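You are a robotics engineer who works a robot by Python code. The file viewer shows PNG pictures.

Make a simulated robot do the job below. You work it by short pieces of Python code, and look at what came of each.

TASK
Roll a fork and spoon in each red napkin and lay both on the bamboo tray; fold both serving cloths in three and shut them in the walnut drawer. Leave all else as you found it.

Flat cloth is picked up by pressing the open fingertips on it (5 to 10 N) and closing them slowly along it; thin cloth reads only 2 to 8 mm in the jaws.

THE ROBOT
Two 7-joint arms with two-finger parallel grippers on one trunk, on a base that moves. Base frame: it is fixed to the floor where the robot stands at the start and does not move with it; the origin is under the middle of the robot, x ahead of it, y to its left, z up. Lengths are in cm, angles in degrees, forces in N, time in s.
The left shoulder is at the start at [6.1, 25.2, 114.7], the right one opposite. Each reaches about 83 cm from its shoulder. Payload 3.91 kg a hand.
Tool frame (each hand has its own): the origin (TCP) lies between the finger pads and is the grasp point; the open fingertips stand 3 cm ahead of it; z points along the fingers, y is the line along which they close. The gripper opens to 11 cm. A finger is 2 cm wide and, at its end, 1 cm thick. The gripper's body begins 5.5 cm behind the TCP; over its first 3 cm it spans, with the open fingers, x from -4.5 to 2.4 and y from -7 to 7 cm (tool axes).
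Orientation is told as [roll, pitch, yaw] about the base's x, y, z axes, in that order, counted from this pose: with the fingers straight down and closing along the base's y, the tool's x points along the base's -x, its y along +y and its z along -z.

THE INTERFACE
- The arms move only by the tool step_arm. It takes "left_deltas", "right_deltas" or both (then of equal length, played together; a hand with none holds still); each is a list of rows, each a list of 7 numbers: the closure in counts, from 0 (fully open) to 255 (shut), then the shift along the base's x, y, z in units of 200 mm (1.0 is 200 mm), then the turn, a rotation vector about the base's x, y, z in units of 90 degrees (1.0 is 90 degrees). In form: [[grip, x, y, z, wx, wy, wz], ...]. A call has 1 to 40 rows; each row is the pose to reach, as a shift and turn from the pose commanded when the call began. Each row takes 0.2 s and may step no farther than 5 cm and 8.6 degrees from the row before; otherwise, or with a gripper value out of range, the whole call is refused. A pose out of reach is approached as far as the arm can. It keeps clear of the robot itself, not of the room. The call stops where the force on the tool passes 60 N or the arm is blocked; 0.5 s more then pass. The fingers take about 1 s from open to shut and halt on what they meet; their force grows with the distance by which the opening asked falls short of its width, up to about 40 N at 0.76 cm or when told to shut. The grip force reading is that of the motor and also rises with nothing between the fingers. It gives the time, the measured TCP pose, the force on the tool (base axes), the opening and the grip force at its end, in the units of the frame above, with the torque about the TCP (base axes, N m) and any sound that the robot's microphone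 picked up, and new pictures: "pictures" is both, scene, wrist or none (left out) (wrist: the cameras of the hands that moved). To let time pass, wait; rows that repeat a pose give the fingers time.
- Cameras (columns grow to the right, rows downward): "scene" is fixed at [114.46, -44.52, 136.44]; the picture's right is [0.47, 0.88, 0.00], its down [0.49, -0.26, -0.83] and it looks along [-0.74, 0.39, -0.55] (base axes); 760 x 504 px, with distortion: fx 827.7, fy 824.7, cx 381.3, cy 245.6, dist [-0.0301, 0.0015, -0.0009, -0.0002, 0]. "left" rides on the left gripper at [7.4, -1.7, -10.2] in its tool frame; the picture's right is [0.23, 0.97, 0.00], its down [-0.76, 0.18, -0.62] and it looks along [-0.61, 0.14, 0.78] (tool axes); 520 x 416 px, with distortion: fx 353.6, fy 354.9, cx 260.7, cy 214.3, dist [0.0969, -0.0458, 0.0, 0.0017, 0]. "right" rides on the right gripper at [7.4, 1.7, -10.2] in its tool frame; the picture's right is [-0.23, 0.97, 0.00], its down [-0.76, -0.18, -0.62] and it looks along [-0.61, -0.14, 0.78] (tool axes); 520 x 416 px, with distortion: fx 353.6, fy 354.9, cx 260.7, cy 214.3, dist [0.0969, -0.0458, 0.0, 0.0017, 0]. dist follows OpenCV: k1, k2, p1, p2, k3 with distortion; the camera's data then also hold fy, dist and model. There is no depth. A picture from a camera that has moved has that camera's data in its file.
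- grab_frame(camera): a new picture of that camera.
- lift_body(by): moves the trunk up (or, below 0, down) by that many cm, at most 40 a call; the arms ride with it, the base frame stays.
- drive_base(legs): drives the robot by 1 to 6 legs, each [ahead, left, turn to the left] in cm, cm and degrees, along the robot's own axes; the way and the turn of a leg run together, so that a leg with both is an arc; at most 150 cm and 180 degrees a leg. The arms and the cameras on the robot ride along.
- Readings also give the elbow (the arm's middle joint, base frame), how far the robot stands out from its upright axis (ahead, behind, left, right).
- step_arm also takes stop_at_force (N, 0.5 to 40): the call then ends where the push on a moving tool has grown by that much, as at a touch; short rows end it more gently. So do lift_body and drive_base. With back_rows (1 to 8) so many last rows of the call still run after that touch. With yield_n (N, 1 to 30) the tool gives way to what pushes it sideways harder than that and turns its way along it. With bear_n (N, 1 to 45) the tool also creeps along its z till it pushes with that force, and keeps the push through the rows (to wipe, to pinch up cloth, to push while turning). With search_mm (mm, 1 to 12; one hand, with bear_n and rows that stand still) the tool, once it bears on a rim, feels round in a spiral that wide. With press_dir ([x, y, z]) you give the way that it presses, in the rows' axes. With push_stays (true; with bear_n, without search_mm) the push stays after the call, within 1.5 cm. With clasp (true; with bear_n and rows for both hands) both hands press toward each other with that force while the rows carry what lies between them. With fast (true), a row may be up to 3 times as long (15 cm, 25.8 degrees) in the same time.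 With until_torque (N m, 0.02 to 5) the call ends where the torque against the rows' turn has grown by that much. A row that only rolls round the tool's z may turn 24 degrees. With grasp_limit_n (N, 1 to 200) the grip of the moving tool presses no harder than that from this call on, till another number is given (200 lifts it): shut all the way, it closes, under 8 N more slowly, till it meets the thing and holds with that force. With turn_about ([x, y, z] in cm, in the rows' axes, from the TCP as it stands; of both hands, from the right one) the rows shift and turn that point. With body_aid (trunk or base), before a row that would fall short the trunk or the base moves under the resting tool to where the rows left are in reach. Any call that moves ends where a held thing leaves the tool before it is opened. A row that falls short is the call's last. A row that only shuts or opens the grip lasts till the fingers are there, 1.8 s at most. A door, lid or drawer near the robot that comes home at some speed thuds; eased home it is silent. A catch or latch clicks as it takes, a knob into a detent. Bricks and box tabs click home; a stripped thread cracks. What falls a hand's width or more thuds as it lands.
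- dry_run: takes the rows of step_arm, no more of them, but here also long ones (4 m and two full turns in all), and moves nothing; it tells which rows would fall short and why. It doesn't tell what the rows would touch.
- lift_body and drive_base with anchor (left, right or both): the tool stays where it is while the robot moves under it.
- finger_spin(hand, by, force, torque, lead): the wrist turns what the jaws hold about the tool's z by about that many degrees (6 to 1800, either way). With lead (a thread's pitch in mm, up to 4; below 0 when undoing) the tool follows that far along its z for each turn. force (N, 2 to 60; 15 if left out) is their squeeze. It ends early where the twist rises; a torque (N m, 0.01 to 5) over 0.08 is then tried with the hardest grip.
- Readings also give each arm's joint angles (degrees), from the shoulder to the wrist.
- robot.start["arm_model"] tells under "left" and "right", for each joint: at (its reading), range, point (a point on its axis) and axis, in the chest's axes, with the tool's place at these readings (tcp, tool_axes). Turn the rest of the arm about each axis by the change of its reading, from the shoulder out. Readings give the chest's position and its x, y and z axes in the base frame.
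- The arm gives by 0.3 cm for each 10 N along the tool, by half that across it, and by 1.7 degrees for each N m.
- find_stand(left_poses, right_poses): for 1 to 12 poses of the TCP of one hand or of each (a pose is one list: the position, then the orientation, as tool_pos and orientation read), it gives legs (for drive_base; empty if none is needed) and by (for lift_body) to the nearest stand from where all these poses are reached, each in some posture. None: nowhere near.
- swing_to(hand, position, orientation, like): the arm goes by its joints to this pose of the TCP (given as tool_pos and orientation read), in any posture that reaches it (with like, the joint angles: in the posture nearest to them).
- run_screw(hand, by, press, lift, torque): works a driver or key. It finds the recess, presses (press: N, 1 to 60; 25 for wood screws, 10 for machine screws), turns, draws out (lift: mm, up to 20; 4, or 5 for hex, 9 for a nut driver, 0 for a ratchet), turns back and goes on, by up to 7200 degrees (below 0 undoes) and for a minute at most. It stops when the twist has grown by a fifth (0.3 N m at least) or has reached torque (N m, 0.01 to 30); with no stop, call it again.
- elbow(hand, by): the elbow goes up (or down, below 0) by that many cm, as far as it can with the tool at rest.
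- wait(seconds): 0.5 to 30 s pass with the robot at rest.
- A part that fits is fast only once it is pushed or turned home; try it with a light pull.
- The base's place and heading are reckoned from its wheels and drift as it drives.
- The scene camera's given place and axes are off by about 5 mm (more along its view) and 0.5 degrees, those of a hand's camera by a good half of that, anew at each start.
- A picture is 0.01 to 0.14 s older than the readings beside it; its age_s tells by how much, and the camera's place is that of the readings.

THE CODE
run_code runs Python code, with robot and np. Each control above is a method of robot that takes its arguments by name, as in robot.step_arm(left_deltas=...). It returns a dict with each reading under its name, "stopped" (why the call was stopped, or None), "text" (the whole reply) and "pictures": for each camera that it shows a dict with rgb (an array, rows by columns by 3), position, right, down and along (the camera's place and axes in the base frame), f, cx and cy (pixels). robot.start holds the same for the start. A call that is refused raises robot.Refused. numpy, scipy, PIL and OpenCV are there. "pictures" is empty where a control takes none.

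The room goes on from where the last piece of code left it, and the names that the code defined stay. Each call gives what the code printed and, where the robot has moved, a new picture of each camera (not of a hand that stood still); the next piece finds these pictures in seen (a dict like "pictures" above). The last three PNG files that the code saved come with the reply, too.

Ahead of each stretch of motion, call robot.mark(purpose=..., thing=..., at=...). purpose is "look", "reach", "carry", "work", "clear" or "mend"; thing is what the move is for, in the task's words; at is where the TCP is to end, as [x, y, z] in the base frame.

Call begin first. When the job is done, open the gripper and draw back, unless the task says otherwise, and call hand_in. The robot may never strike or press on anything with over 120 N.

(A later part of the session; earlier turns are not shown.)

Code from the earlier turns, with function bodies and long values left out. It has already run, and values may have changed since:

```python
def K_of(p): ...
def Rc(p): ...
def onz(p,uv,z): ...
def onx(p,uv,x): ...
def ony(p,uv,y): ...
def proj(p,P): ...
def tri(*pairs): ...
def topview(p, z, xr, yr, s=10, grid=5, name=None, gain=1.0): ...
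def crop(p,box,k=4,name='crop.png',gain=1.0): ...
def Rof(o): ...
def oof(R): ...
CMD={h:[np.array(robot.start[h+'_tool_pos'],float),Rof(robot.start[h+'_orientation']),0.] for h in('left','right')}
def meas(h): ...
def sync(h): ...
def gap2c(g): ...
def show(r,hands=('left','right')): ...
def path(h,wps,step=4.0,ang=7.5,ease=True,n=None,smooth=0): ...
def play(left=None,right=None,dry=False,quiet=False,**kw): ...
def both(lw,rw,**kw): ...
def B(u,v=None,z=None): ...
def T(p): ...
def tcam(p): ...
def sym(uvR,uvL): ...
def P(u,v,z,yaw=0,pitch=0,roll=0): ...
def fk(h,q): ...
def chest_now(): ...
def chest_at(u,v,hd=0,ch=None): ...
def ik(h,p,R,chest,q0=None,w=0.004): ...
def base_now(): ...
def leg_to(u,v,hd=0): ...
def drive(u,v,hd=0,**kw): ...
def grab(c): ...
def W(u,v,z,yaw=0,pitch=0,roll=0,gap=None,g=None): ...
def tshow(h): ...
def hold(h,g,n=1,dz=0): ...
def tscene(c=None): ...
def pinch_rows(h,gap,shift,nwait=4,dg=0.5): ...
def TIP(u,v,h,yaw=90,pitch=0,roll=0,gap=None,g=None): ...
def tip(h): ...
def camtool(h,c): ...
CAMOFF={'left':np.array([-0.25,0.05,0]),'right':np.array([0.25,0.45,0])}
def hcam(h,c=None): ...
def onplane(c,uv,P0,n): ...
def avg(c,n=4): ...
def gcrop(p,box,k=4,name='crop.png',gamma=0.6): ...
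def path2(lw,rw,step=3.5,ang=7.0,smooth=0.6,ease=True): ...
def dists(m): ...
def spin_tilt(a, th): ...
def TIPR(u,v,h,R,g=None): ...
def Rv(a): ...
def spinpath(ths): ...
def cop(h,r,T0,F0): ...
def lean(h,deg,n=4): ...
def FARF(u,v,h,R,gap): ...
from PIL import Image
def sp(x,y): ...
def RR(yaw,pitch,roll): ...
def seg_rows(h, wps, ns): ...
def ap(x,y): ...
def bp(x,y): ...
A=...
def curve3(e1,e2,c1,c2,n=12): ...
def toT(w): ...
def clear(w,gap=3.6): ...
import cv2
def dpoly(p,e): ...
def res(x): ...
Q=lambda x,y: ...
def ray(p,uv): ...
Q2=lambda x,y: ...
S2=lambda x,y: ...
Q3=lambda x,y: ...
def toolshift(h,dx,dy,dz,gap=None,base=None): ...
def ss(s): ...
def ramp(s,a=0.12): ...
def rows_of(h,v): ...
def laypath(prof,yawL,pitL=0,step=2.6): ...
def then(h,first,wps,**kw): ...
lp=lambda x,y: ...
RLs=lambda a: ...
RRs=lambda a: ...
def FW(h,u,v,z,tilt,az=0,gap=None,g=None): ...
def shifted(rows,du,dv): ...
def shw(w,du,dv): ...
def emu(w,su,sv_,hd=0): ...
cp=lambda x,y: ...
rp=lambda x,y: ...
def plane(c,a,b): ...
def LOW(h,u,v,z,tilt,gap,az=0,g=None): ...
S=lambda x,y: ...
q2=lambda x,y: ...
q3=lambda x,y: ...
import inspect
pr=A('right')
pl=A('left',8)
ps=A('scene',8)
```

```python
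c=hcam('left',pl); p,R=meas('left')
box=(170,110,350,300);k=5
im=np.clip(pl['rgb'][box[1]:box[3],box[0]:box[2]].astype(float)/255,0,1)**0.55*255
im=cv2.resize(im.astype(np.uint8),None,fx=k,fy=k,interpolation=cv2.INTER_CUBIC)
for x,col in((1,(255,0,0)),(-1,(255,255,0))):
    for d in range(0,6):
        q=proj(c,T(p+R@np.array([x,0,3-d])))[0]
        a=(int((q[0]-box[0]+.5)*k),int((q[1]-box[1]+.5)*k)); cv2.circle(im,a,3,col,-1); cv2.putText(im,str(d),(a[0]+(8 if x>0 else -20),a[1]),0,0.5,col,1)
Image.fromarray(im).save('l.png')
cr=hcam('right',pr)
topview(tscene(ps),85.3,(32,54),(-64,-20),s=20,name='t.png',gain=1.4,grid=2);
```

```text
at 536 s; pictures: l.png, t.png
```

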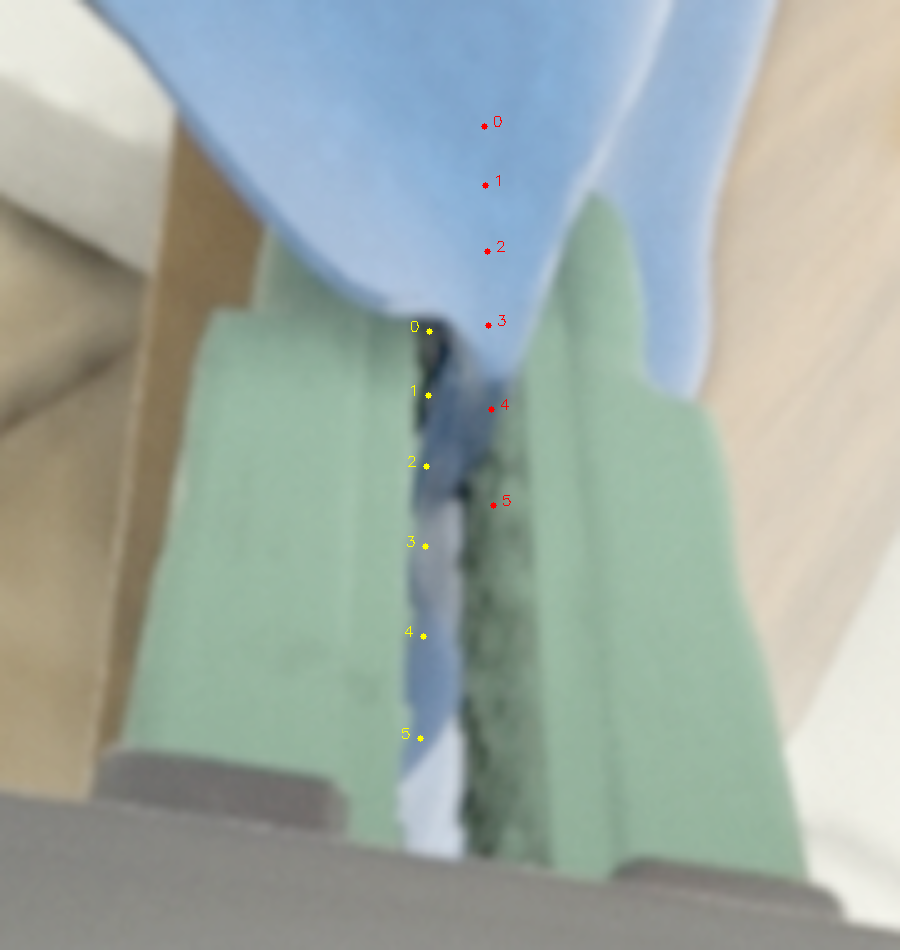

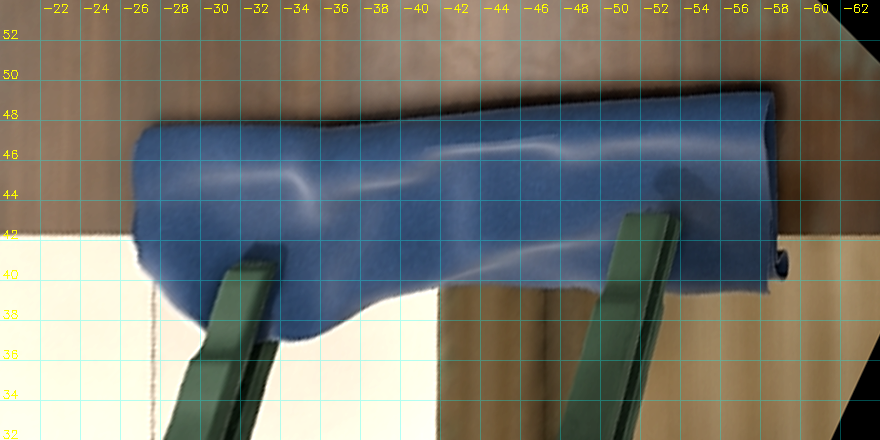

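```python
v=-32.3
w=[LOW('left',39.85,v,84.3,60,1.5),LOW('left',39.75,v,84.1,60,2.5),LOW('left',39.7,v,84.0,60,3.2),LOW('left',39.7,v,84.0,60,3.2),
   LOW('left',39.3,v,84.1,60,3.2),LOW('left',38.9,v,84.3,60,3.2),LOW('left',38.6,v,84.6,60,3.2)]
robot.mark(purpose='mend',thing='blue serving cloth',at=list(w[-1][0]))
r=play(left=w)
pl=A('left',6); gcrop(pl,(120,40,380,300),4,'l.png',0.55)
```

```text
t 538.3 stopped: None
  left [44.96, -19.31, 87.25] [59.8, -0.2, -71.8] F [0.2, 0.0, -0.4] gap 3.18 gf 0.1 J [97.0, 18.2, -124.3, 106.3, 12.3, -88.6, 36.9]
  > left joints allow a turn about the tool's z of: [230.0, -220.0]
at 538 s; pictures: scene, left, l.png
```

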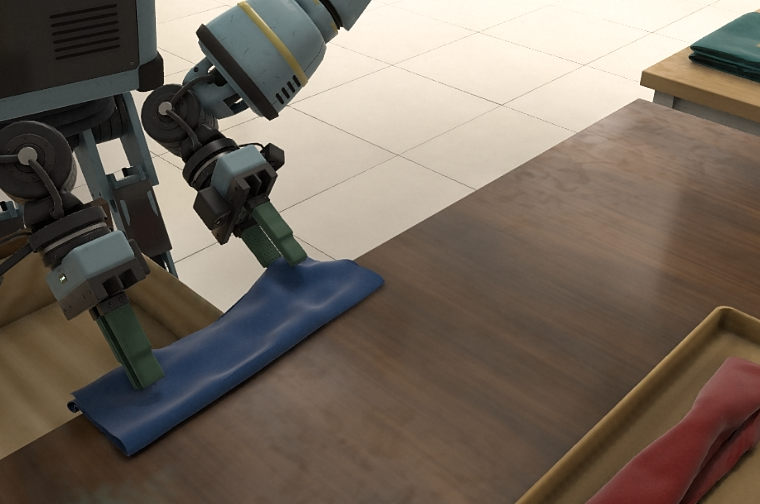

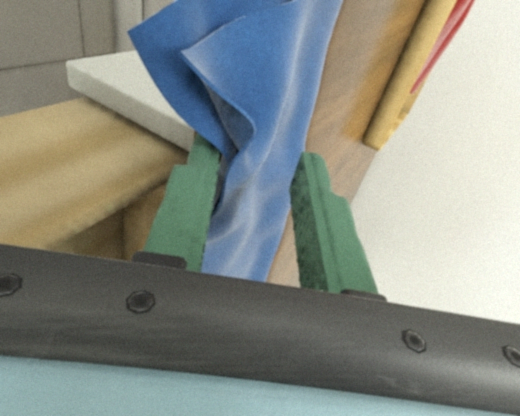

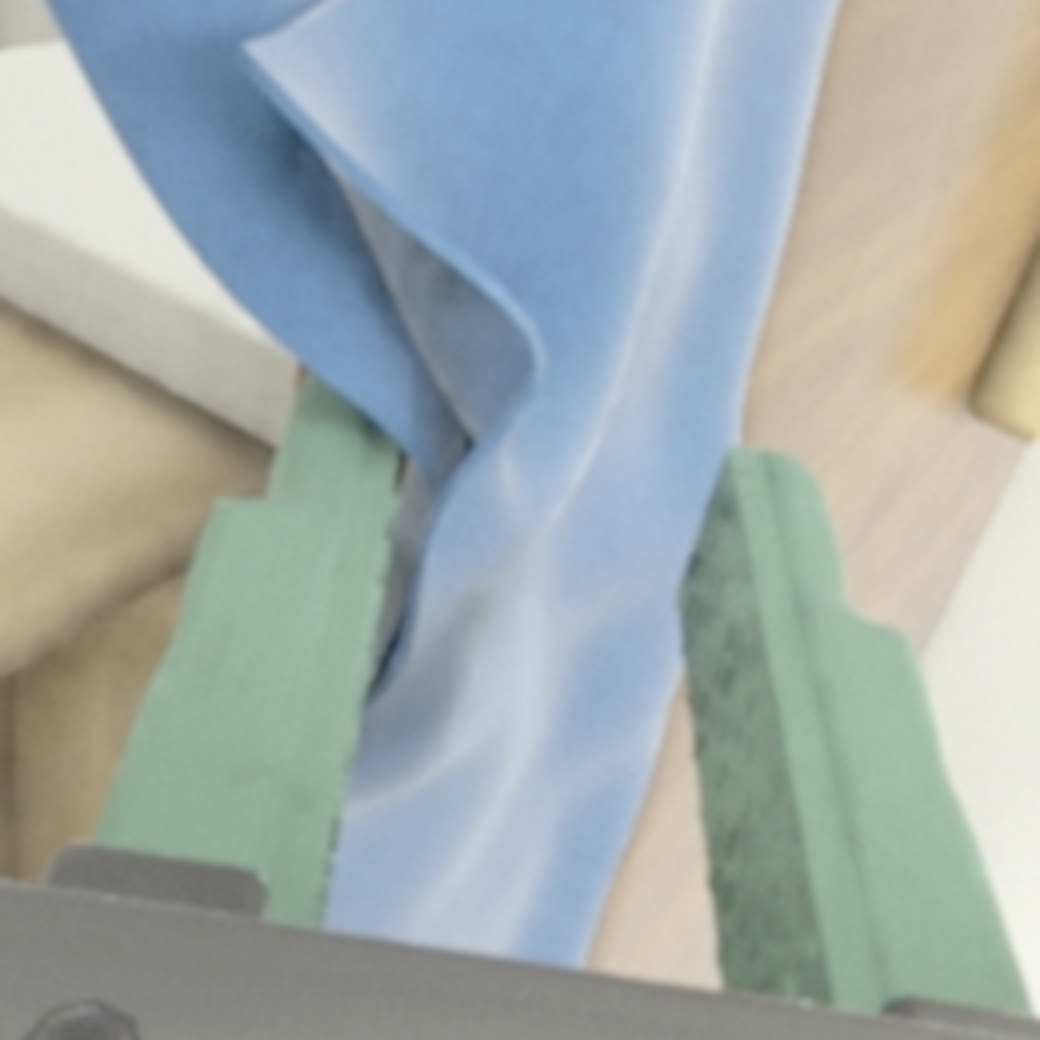

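```python
def depthmarks(h,pic,box,k,name,y=0,gam=0.55):
    c=hcam(h,pic); p,R=meas(h)
    im=np.clip(pic['rgb'][box[1]:box[3],box[0]:box[2]].astype(float)/255,0,1)**gam*255
    im=cv2.resize(im.astype(np.uint8),None,fx=k,fy=k,interpolation=cv2.INTER_CUBIC)
    for x,col in((1,(255,0,0)),(-1,(255,255,0))):
        for d in range(0,6):
            q=proj(c,T(p+R@np.array([x,y,3-d])))[0]
            a=(int((q[0]-box[0]+.5)*k),int((q[1]-box[1]+.5)*k)); cv2.circle(im,a,3,col,-1); cv2.putText(im,str(d),(a[0]+(8 if x>0 else -20),a[1]),0,0.5,col,1)
    Image.fromarray(im).save(name)
depthmarks('left',pl,(150,70,330,260),5,'l.png',y=-1.6)
ps=A('scene',8); gcrop(ps,(200,200,400,330),5,'s.png',0.7)
pr=A('right',6); gcrop(pr,(200,0,520,300),3,'r.png',0.7)
```

```text
at 538 s; pictures: l.png, s.png, r.png
```

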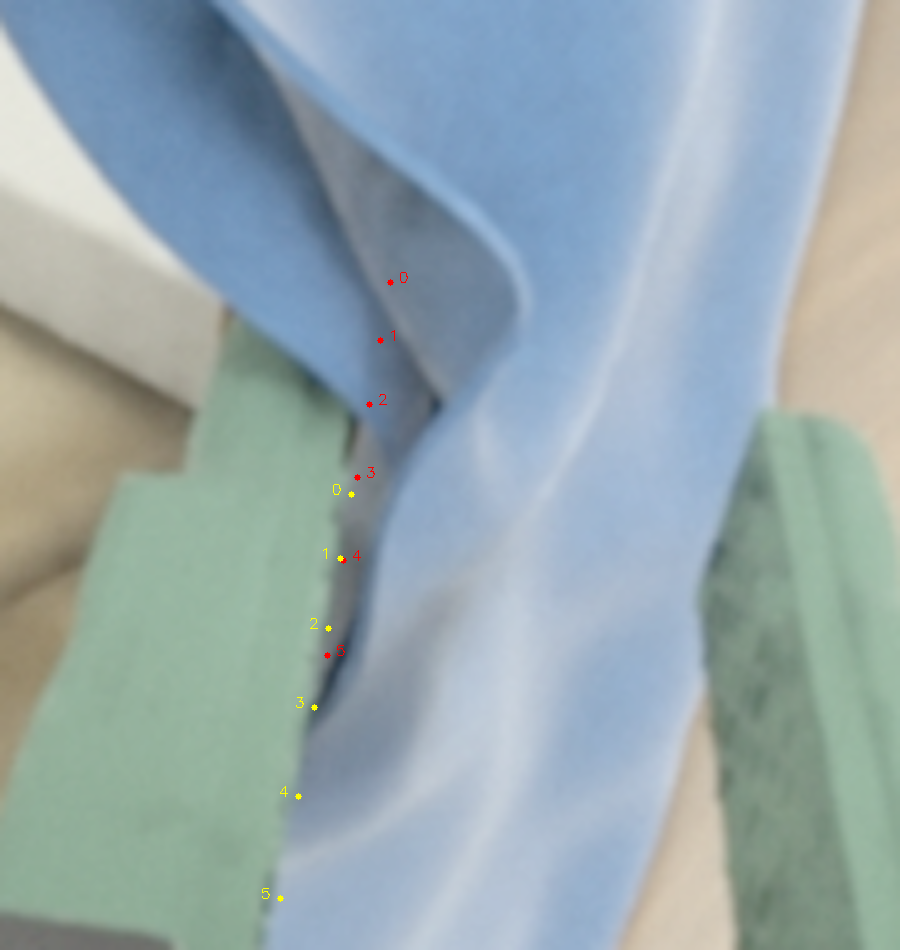

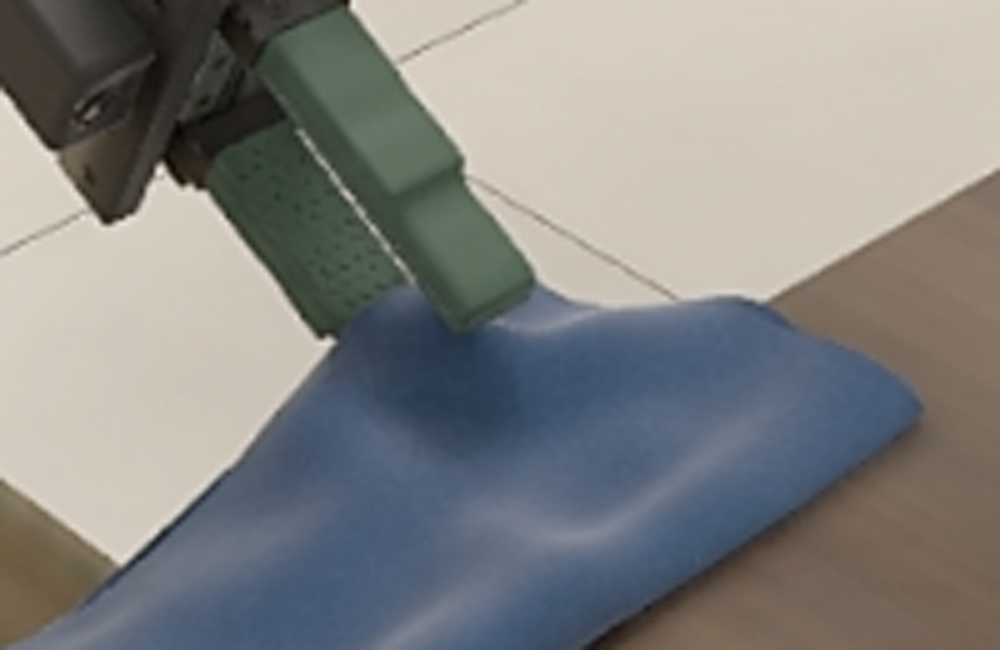

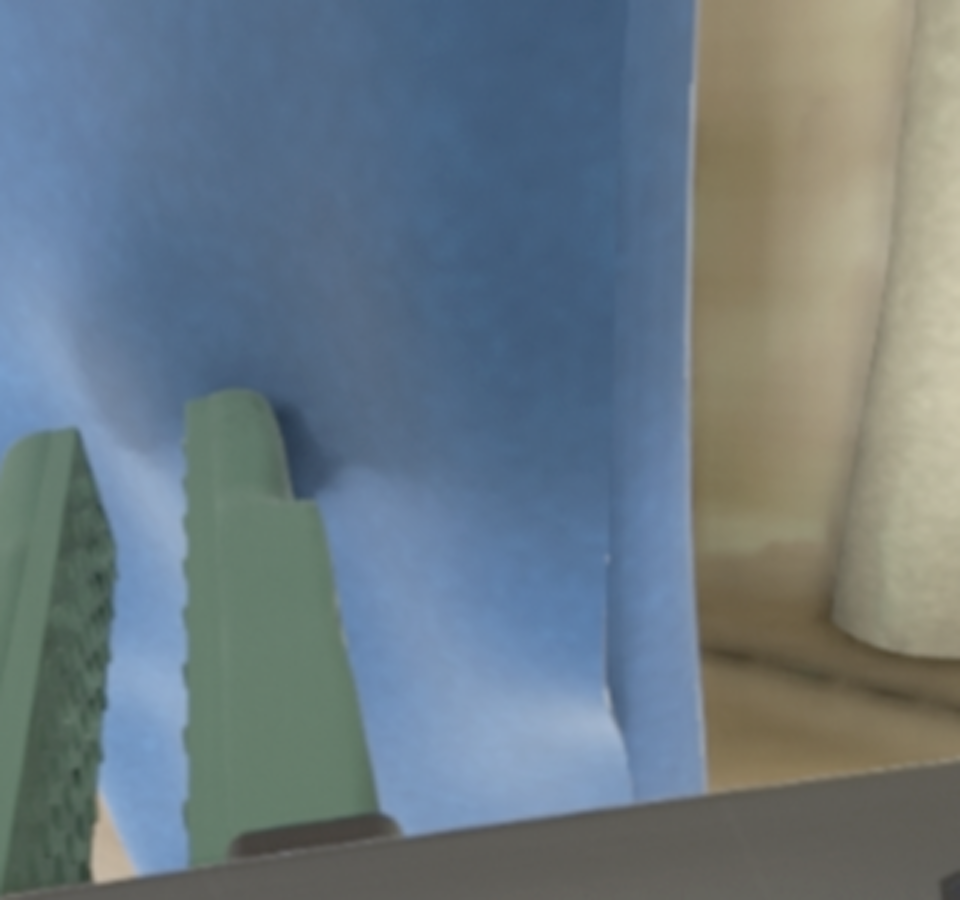

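```python
v=-32.3
w=[LOW('left',38.6,v,84.6,60,2.4),LOW('left',38.55,v,84.65,60,1.6),LOW('left',38.5,v,84.7,60,0.9),LOW('left',38.5,v,84.7,60,0.45,g=255)]
w+=[w[-1]]*2
robot.mark(purpose='reach',thing='blue serving cloth',at=list(w[-1][0]))
r=play(left=w); tshow('left'); tshow('right')
pl=A('left',6); depthmarks('left',pl,(150,70,350,280),4,'l.png')
```

```text
t 539.8 stopped: None
  left [44.2, -19.6, 86.17] [59.7, 0.0, -71.9] F [-0.1, -0.1, 0.2] gap 0.29 gf 36.5 J [95.5, 17.6, -124.7, 106.0, 11.3, -89.3, 37.5]
  > left joints allow a turn about the tool's z of: [230.0, -220.0]
left uvz [ 35.98 -32.3   86.17] rpy [ 59.7   0.  -89.9] F [-0.13 -0.06  0.2 ] gap 0.29 elbow [ 25.93  -7.56 113.11]
right uvz [ 41.77 -52.43  87.74] rpy [-40.5  -0.3  89.9] F [ 1.55 -0.4   5.2 ] gap 1.26 elbow [ 10.15 -75.2  109.99]
at 540 s; pictures: scene, left, l.png
```

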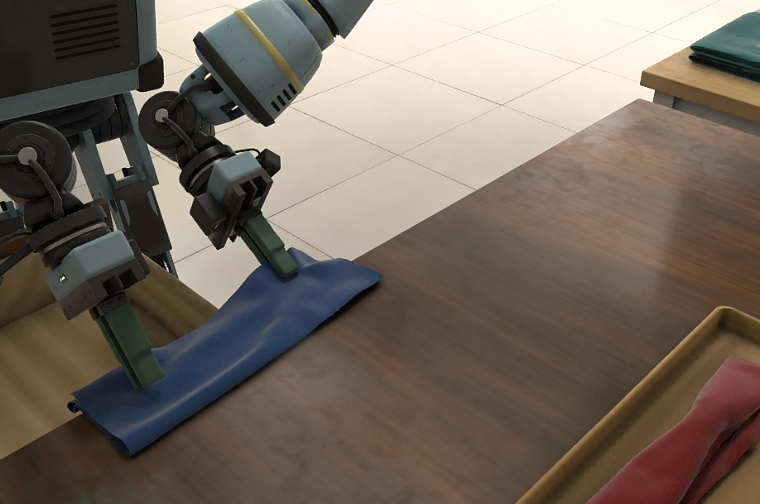

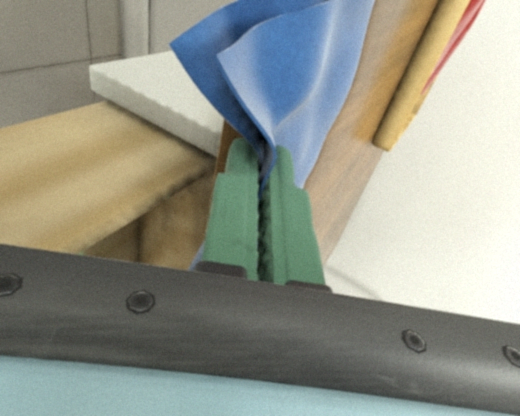

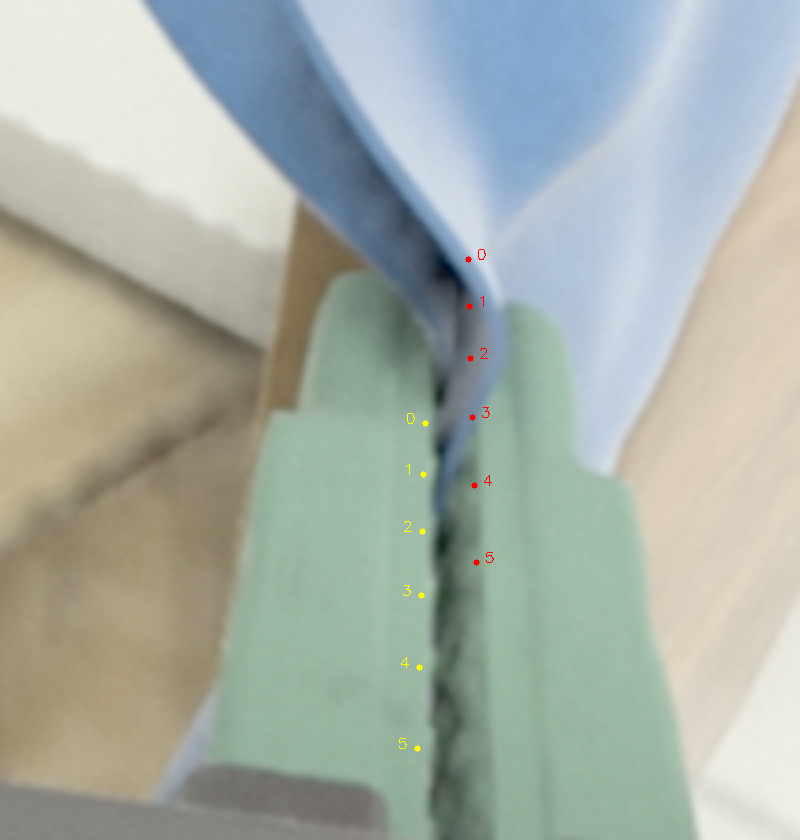

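```python
ps=A('scene',8); cs=tscene(ps)
for q in [(70.6,394.4),(67,404),(75,410.6),(129.5,455.5),(82.4,414)]:
    print(q,[ony(cs,q,vv).round(2) for vv in(-58.0,-58.5)])
pr=A('right',6); cr=hcam('right',pr); print(cr['position'])
g=pr['rgb'].astype(int)
for row in(10,60,120,180,240):
    b=(g[row,:,2]-g[row,:,0]); idx=np.where(b>25)[0]; x=idx.max()
    print(row,x,[onz(cr,(x,row),z).round(2) for z in(84,83,82,81)])
gcrop(pr,(0,0,520,416),2,'r.png',0.7)
```

```text
(70.6, 394.4) [array([ 38.17, -58.  ,  84.13]), array([ 39.67, -58.5 ,  85.48])]
(67, 404) [array([ 36.49, -58.  ,  81.76]), array([ 38.03, -58.5 ,  83.17])]
(75, 410.6) [array([ 38.1 , -58.  ,  82.03]), array([ 39.59, -58.5 ,  83.43])]
(129.5, 455.5) [array([ 47.91, -58.  ,  83.64]), array([ 49.15, -58.5 ,  85.01])]
(82.4, 414) [array([ 39.73, -58.  ,  82.74]), array([ 41.19, -58.5 ,  84.13])]
[ 33.45 -60.05  94.08]
10 430 [array([ 37.26, -57.4 ,  84.  ]), array([ 37.64, -57.14,  83.  ]), array([ 38.01, -56.88,  82.  ]), array([ 38.39, -56.62,  81.  ])]
60 428 [array([ 37.22, -56.23,  84.  ]), array([ 37.59, -55.85,  83.  ]), array([ 37.97, -55.47,  82.  ]), array([ 38.34, -55.09,  81.  ])]
120 428 [array([ 37.1 , -54.53,  84.  ]), array([ 37.46, -53.98,  83.  ]), array([ 37.83, -53.44,  82.  ]), array([ 38.19, -52.89,  81.  ])]
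180 429 [array([ 36.94, -52.43,  84.  ]), array([ 37.29, -51.67,  83.  ]), array([ 37.63, -50.92,  82.  ]), array([ 37.98, -50.16,  81.  ])]
240 431 [array([ 36.73, -49.78,  84.  ]), array([ 37.05, -48.77,  83.  ]), array([ 37.38, -47.75,  82.  ]), array([ 37.7 , -46.73,  81.  ])]
at 540 s; pictures: r.png
```

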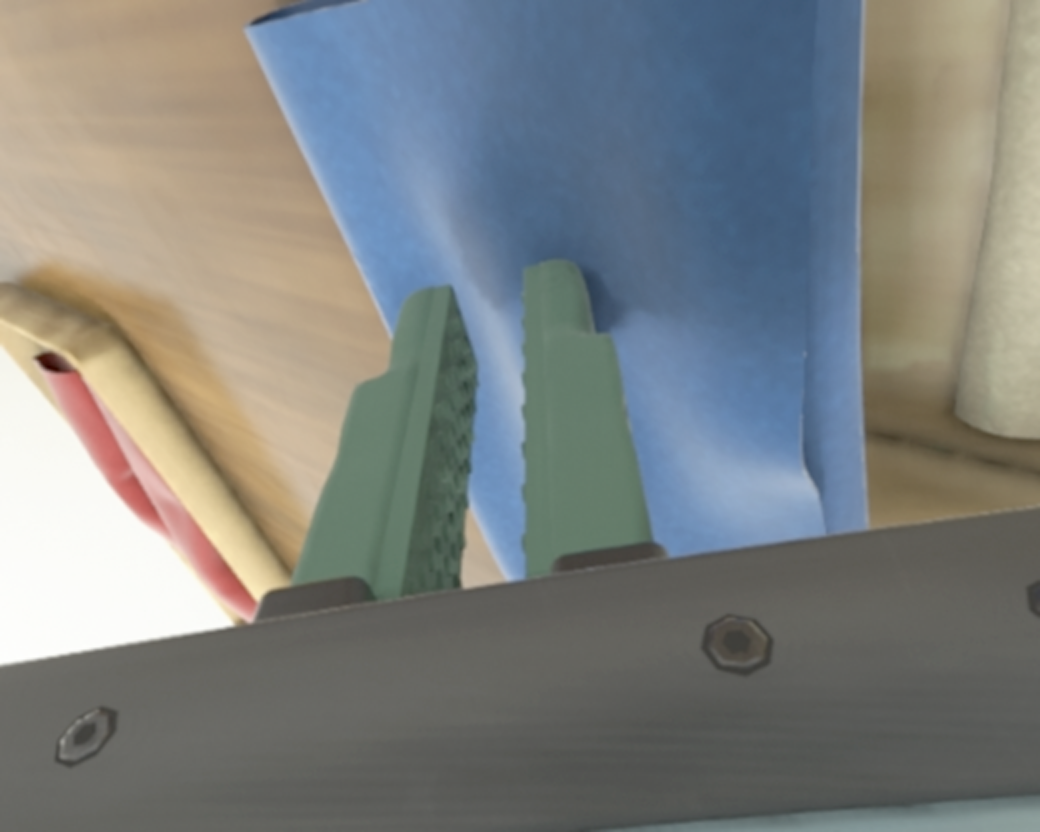

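```python
v=-52.5
w=[FW('right',43.0,v,88.0,42,gap=2.5),FW('right',38.0,v,89.2,53,gap=6.5),LOW('right',34.6,v,84.6,60,8),LOW('right',35.5,v,82.1,60,8),LOW('right',39.8,v,79.9,60,8),LOW('right',39.9,v,80.5,60,8)]
rr=path('right',w,step=2.6,ang=7,smooth=0.35)
for p,R,g in rr:
    gp=11*(1-g/255); print(T(p+R@np.array([0,gp/2+1,3])).round(1),T(p+R@np.array([0,gp/2,3])).round(1),T(p+R@np.array([0,-gp/2,3])).round(1))
d=play(right=rr,dry=True)
```

```text
[ 42.  -52.5  85.3] [ 42.7 -52.5  85.9] [ 44.1 -52.5  87.1]
[ 40.5 -52.5  86.4] [ 41.3 -52.5  87.1] [ 43.4 -52.5  89.2]
[ 38.1 -52.5  86.2] [ 38.8 -52.5  86.9] [ 41.9 -52.5  90.3]
[ 35.9 -52.5  85.8] [ 36.5 -52.5  86.6] [ 40.3 -52.5  91.5]
[ 34.5 -52.5  84.4] [ 35.  -52.5  85.2] [ 39.  -52.5  91.6]
[ 34.6 -52.5  82.4] [ 35.1 -52.5  83.3] [ 39.1 -52.5  90.2]
[ 35.8 -52.5  80.8] [ 36.3 -52.5  81.7] [ 40.3 -52.5  88.6]
[ 37.8 -52.5  79.8] [ 38.3 -52.5  80.7] [ 42.3 -52.5  87.6]
[ 39.1 -52.5  79.3] [ 39.6 -52.5  80.2] [ 43.6 -52.5  87.1]
[ 39.4 -52.5  79.6] [ 39.9 -52.5  80.5] [ 43.9 -52.5  87.4]
10 rows: every row is in reach
at 540 s; pictures: scene
```

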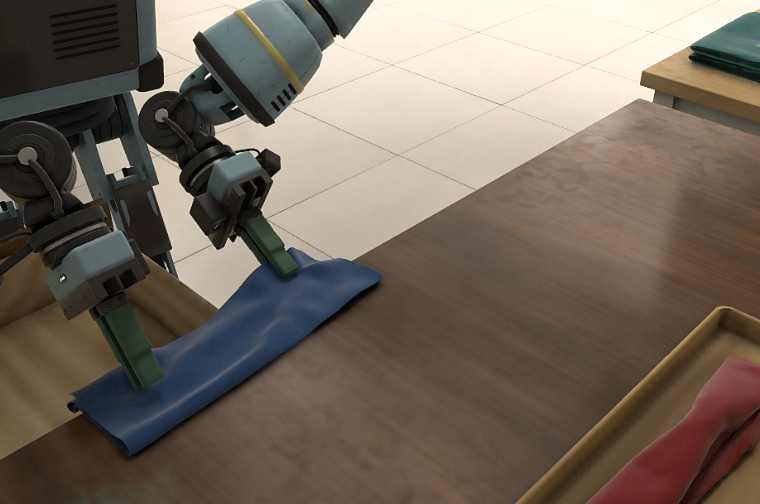

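```python
w[0]=FW('right',43.2,v,88.3,42,gap=2.5)
rr=path('right',w,step=2.1,ang=7,smooth=0.35)
robot.mark(purpose='reach',thing='blue serving cloth',at=list(w[-1][0]))
r=play(right=rr); tshow('right')
pr=A('right',6); depthmarks('right',pr,(150,0,520,330),3,'r.png',y=4.0)
ps=A('scene',6); gcrop(ps,(30,310,260,480),4,'s.png',0.7)
```

```text
t 542.2 stopped: None
  right [53.59, -37.84, 85.15] [-59.6, 0.1, 107.9] F [1.0, -0.1, -0.9] gap 7.95 gf 0.2 J [75.8, 28.4, -95.4, 94.6, -4.7, -56.8, 0.9]
  > right joints allow a turn about the tool's z of: [220.0, -220.0]
right uvz [ 39.27 -52.55  85.15] rpy [-59.6   0.1  89.9] F [ 0.92 -0.4  -0.9 ] gap 7.95 elbow [  6.58 -76.49 105.09]
at 542 s; pictures: scene, right, r.png, s.png
```

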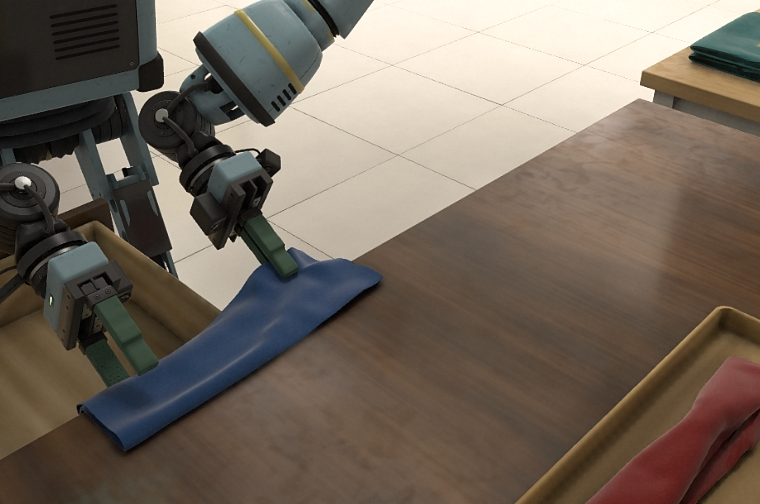

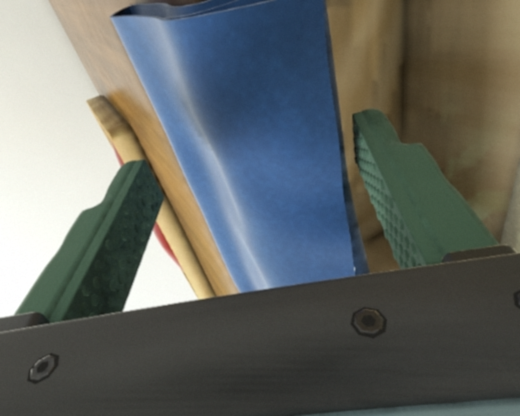

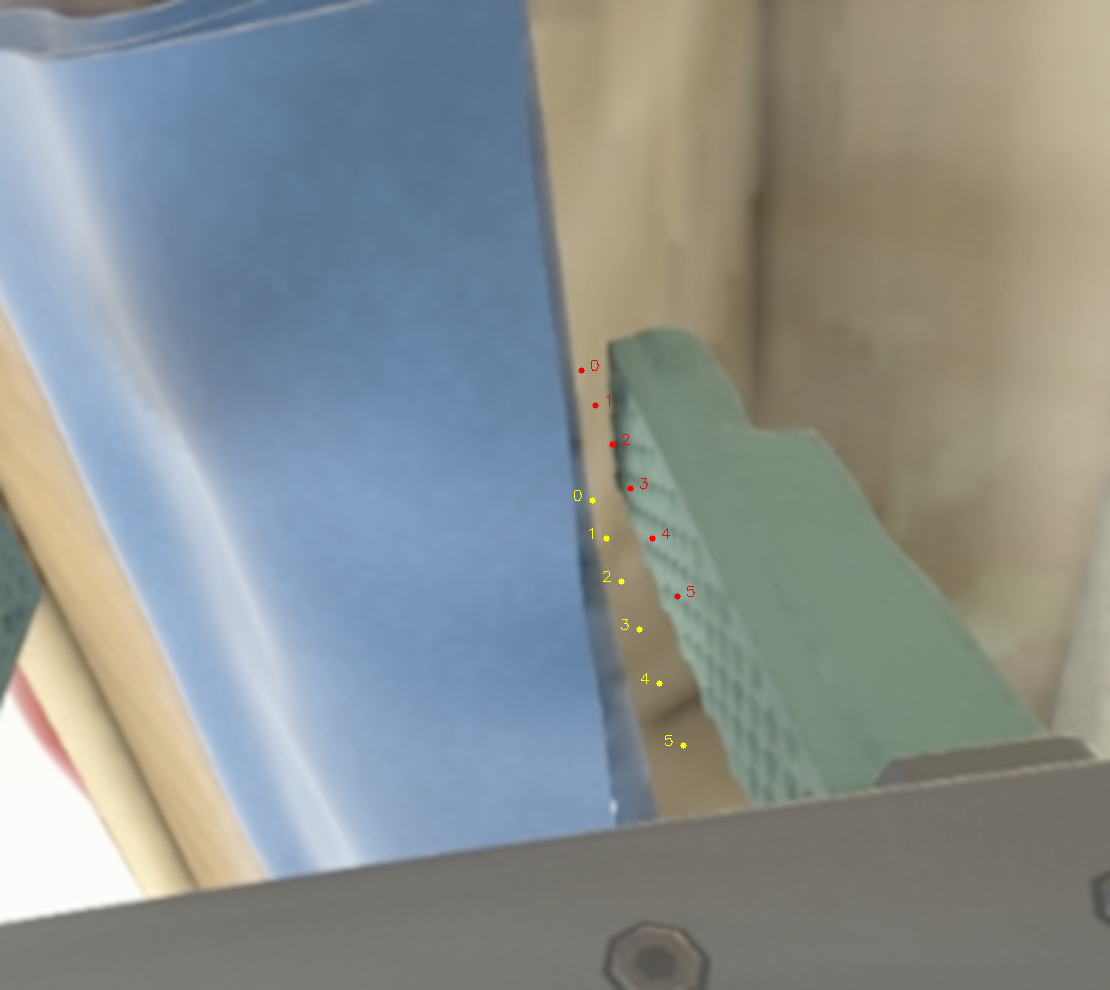

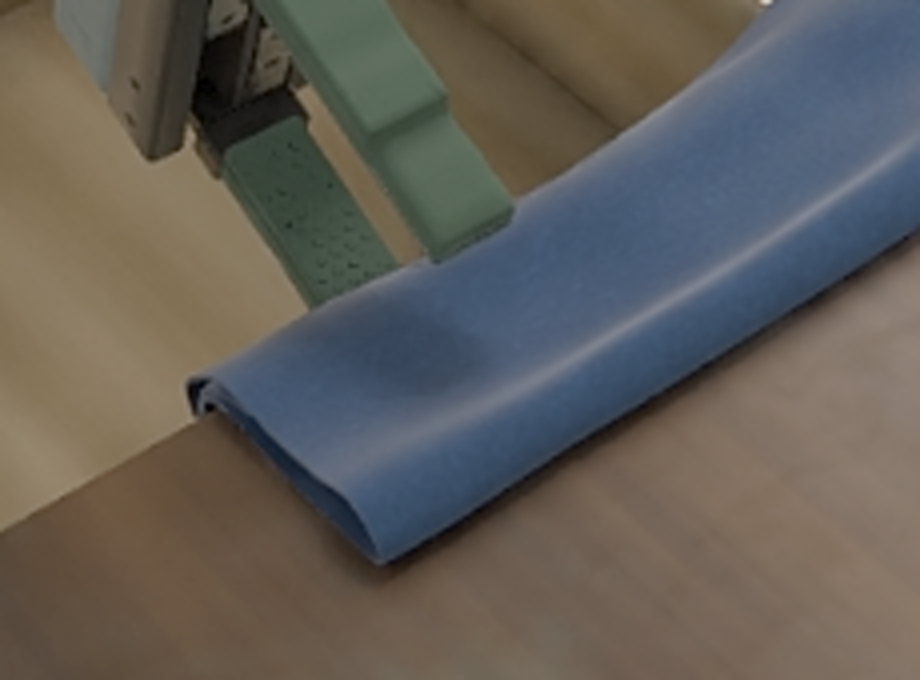

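```python
cr=hcam('right',pr); print(cr['position'])
g=pr['rgb'].astype(int)
for row in(10,60,120,160,200,240):
    b=(g[row,:,2]-g[row,:,0]); idx=np.where(b[:380]>8)[0]; x=idx.max()
    print(row,x,[onx(cr,(x,row),u).round(2) for u in(38.5,39.2,39.9)])
cs=tscene(ps)
for q in [(30+187/4,310+382/4),(30+197/4,310+415/4),(30+205/4,310+378/4),(30+380/4,310+563/4),(30+217/4,310+408/4)]:
    print(q,[ony(cs,q,vv).round(2) for vv in(-57.7,-58.0,-58.3)])
print(tri((cs,(30+380/4,310+563/4)),(cr,(111,16))))
gcrop(ps,(60,390,110,430),16,'s.png',0.6)
gcrop(pr,(90,0,400,100),3,'r.png',0.6)
p,R=meas('right'); print(proj(cr,T(p+R@np.array([1,4,3]))), onx(cr,(353,114),39.9), CAMOFF)
```

```text
[ 29.37 -60.09  88.46]
10 325 [array([ 38.5 , -57.88,  81.57]), array([ 39.2 , -57.71,  81.04]), array([ 39.9 , -57.54,  80.51])]
60 331 [array([ 38.5 , -56.55,  81.51]), array([ 39.2 , -56.28,  80.98]), array([ 39.9 , -56.01,  80.44])]
120 338 [array([ 38.5 , -54.59,  81.45]), array([ 39.2 , -54.17,  80.91]), array([ 39.9 , -53.75,  80.37])]
160 373 [array([ 38.5 , -52.29,  79.98]), array([ 39.2 , -51.69,  79.33]), array([ 39.9 , -51.09,  78.68])]
200 379 [array([ 38.5 , -50.18,  79.73]), array([ 39.2 , -49.42,  79.06]), array([ 39.9 , -48.66,  78.39])]
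240 360 [array([ 38.5 , -48.6 ,  80.89]), array([ 39.2 , -47.72,  80.31]), array([ 39.9 , -46.84,  79.73])]
(76.75, 405.5) [array([ 38.04, -57.7 ,  82.43]), array([ 38.92, -58.  ,  83.25]), array([ 39.81, -58.3 ,  84.07])]
(79.25, 413.75) [array([ 38.07, -57.7 ,  81.39]), array([ 38.96, -58.  ,  82.23]), array([ 39.84, -58.3 ,  83.07])]
(81.25, 404.5) [array([ 39.25, -57.7 ,  83.39]), array([ 40.12, -58.  ,  84.2 ]), array([ 40.98, -58.3 ,  85.01])]
(125.0, 450.75) [array([ 46.47, -57.7 ,  82.88]), array([ 47.22, -58.  ,  83.69]), array([ 47.98, -58.3 ,  84.51])]
(84.25, 412.0) [array([ 39.47, -57.7 ,  82.6 ]), array([ 40.33, -58.  ,  83.42]), array([ 41.19, -58.3 ,  84.24])]
(array([ 48.77, -58.51,  85.41]), [0.11, 0.11])
[[343.24 123.04]] [ 39.9  -53.68  79.63] {'left': array([-0.25,  0.05,  0.  ]), 'right': array([0.25, 0.45, 0.  ])}
at 542 s; pictures: s.png, r.png
```

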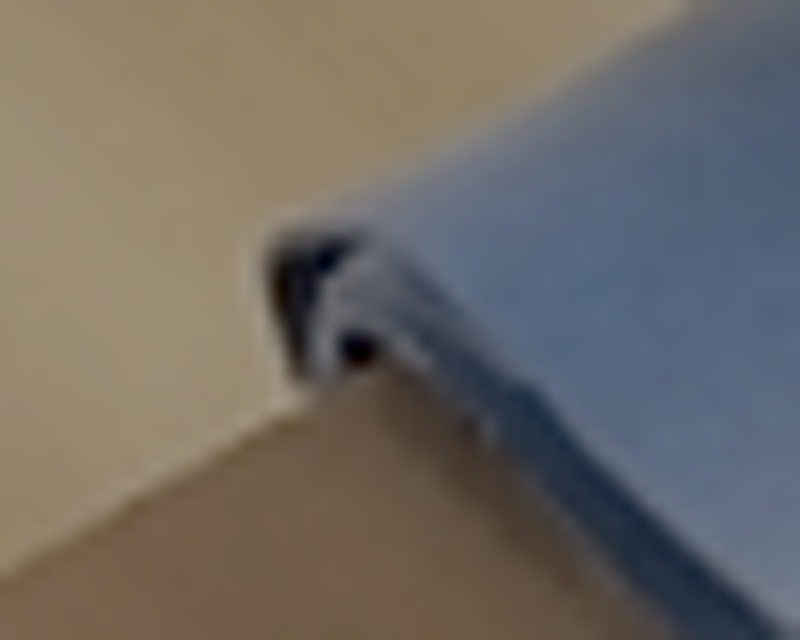

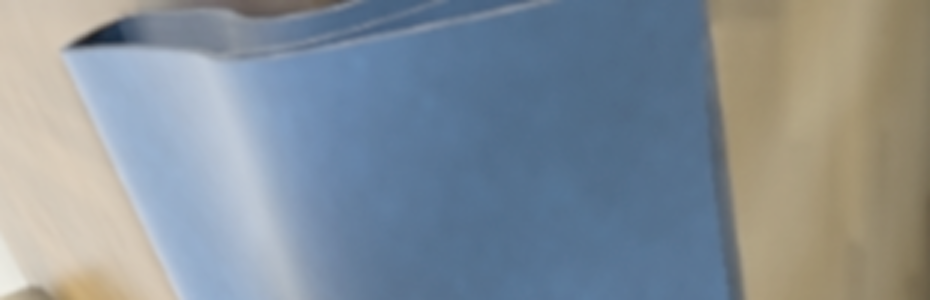

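```python
v=-52.5
w=[LOW('right',40.4,v,80.0,56,8.8),LOW('right',41.9,v,79.0,52,9.3),LOW('right',41.9,v,79.85,52,9.3)]
rr=seg_rows('right',w,[2,3,2])
d=play(right=rr,dry=True)
assert 'every row' in d['text']
robot.mark(purpose='reach',thing='blue serving cloth',at=list(w[-1][0]))
r=play(right=rr,stop_at_force=3); tshow('right')
pr=A('right',6); depthmarks('right',pr,(200,0,520,300),3,'r.png',y=4.65)
```

```text
7 rows: every row is in reach
t 544.4 stopped: None
  right [56.57, -36.83, 85.07] [-51.5, -0.2, 108.2] F [1.0, 0.0, -0.9] gap 9.41 gf 0.0 J [81.4, 24.7, -96.5, 86.8, 11.8, -52.2, -6.8]
  > right joints allow a turn about the tool's z of: [230.0, -210.0]
right uvz [ 42.42 -52.51  85.07] rpy [-51.5  -0.2  90.2] F [ 0.95 -0.31 -0.9 ] gap 9.41 elbow [  9.08 -74.96 107.4 ]
at 544 s; pictures: scene, right, r.png
```

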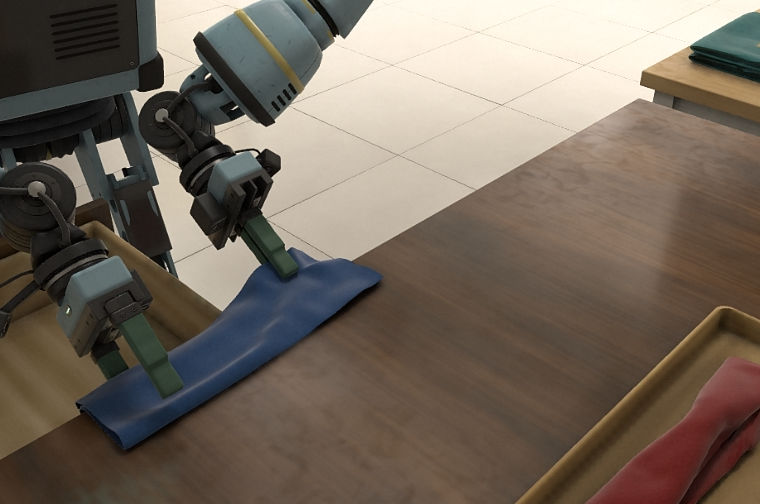

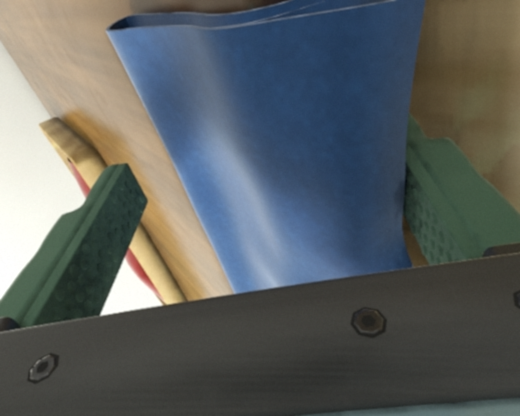

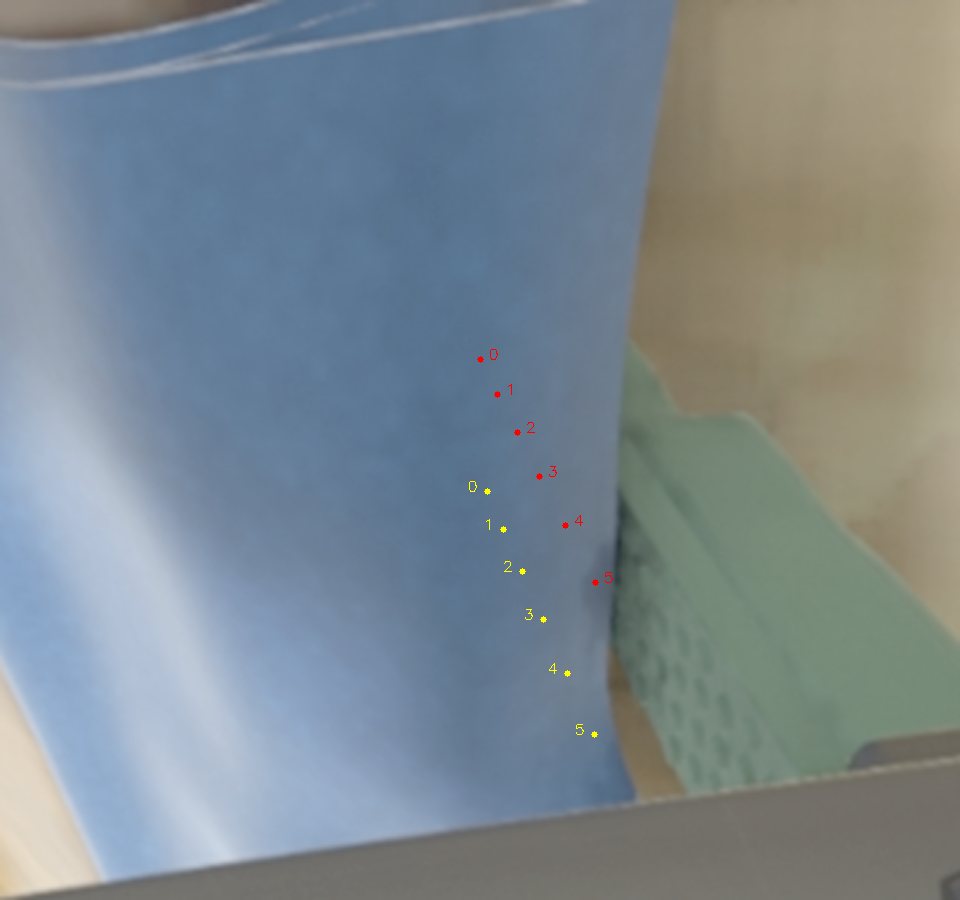

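```python
w=[LOW('right',40.15,v,81.15,53,7.8),LOW('right',39.3,v,82.7,56,5.8),LOW('right',38.9,v,84.3,60,3.6)]
rr=seg_rows('right',w,[3,2,3])
d=play(right=rr,dry=True)
assert 'every row' in d['text']
robot.mark(purpose='reach',thing='blue serving cloth',at=list(w[-1][0]))
r=play(right=rr); tshow('right')
pr=A('right',6); depthmarks('right',pr,(150,0,470,300),3,'r.png',y=1.8)
ps=A('scene',6); gcrop(ps,(30,310,260,480),4,'s.png',0.7)
```

```text
8 rows: every row is in reach
t 546.3 stopped: None
  right [51.61, -38.45, 87.13] [-59.3, 0.1, 108.3] F [1.1, 0.0, -0.9] gap 3.6 gf 0.1 J [77.7, 31.3, -96.9, 101.8, -3.2, -60.7, 0.9]
  > right joints allow a turn about the tool's z of: [230.0, -220.0]
right uvz [ 37.2  -52.52  87.13] rpy [-59.3   0.1  90.3] F [ 1.05 -0.34 -0.9 ] gap 3.6 elbow [  6.13 -77.93 106.39]
at 547 s; pictures: scene, right, r.png, s.png
```

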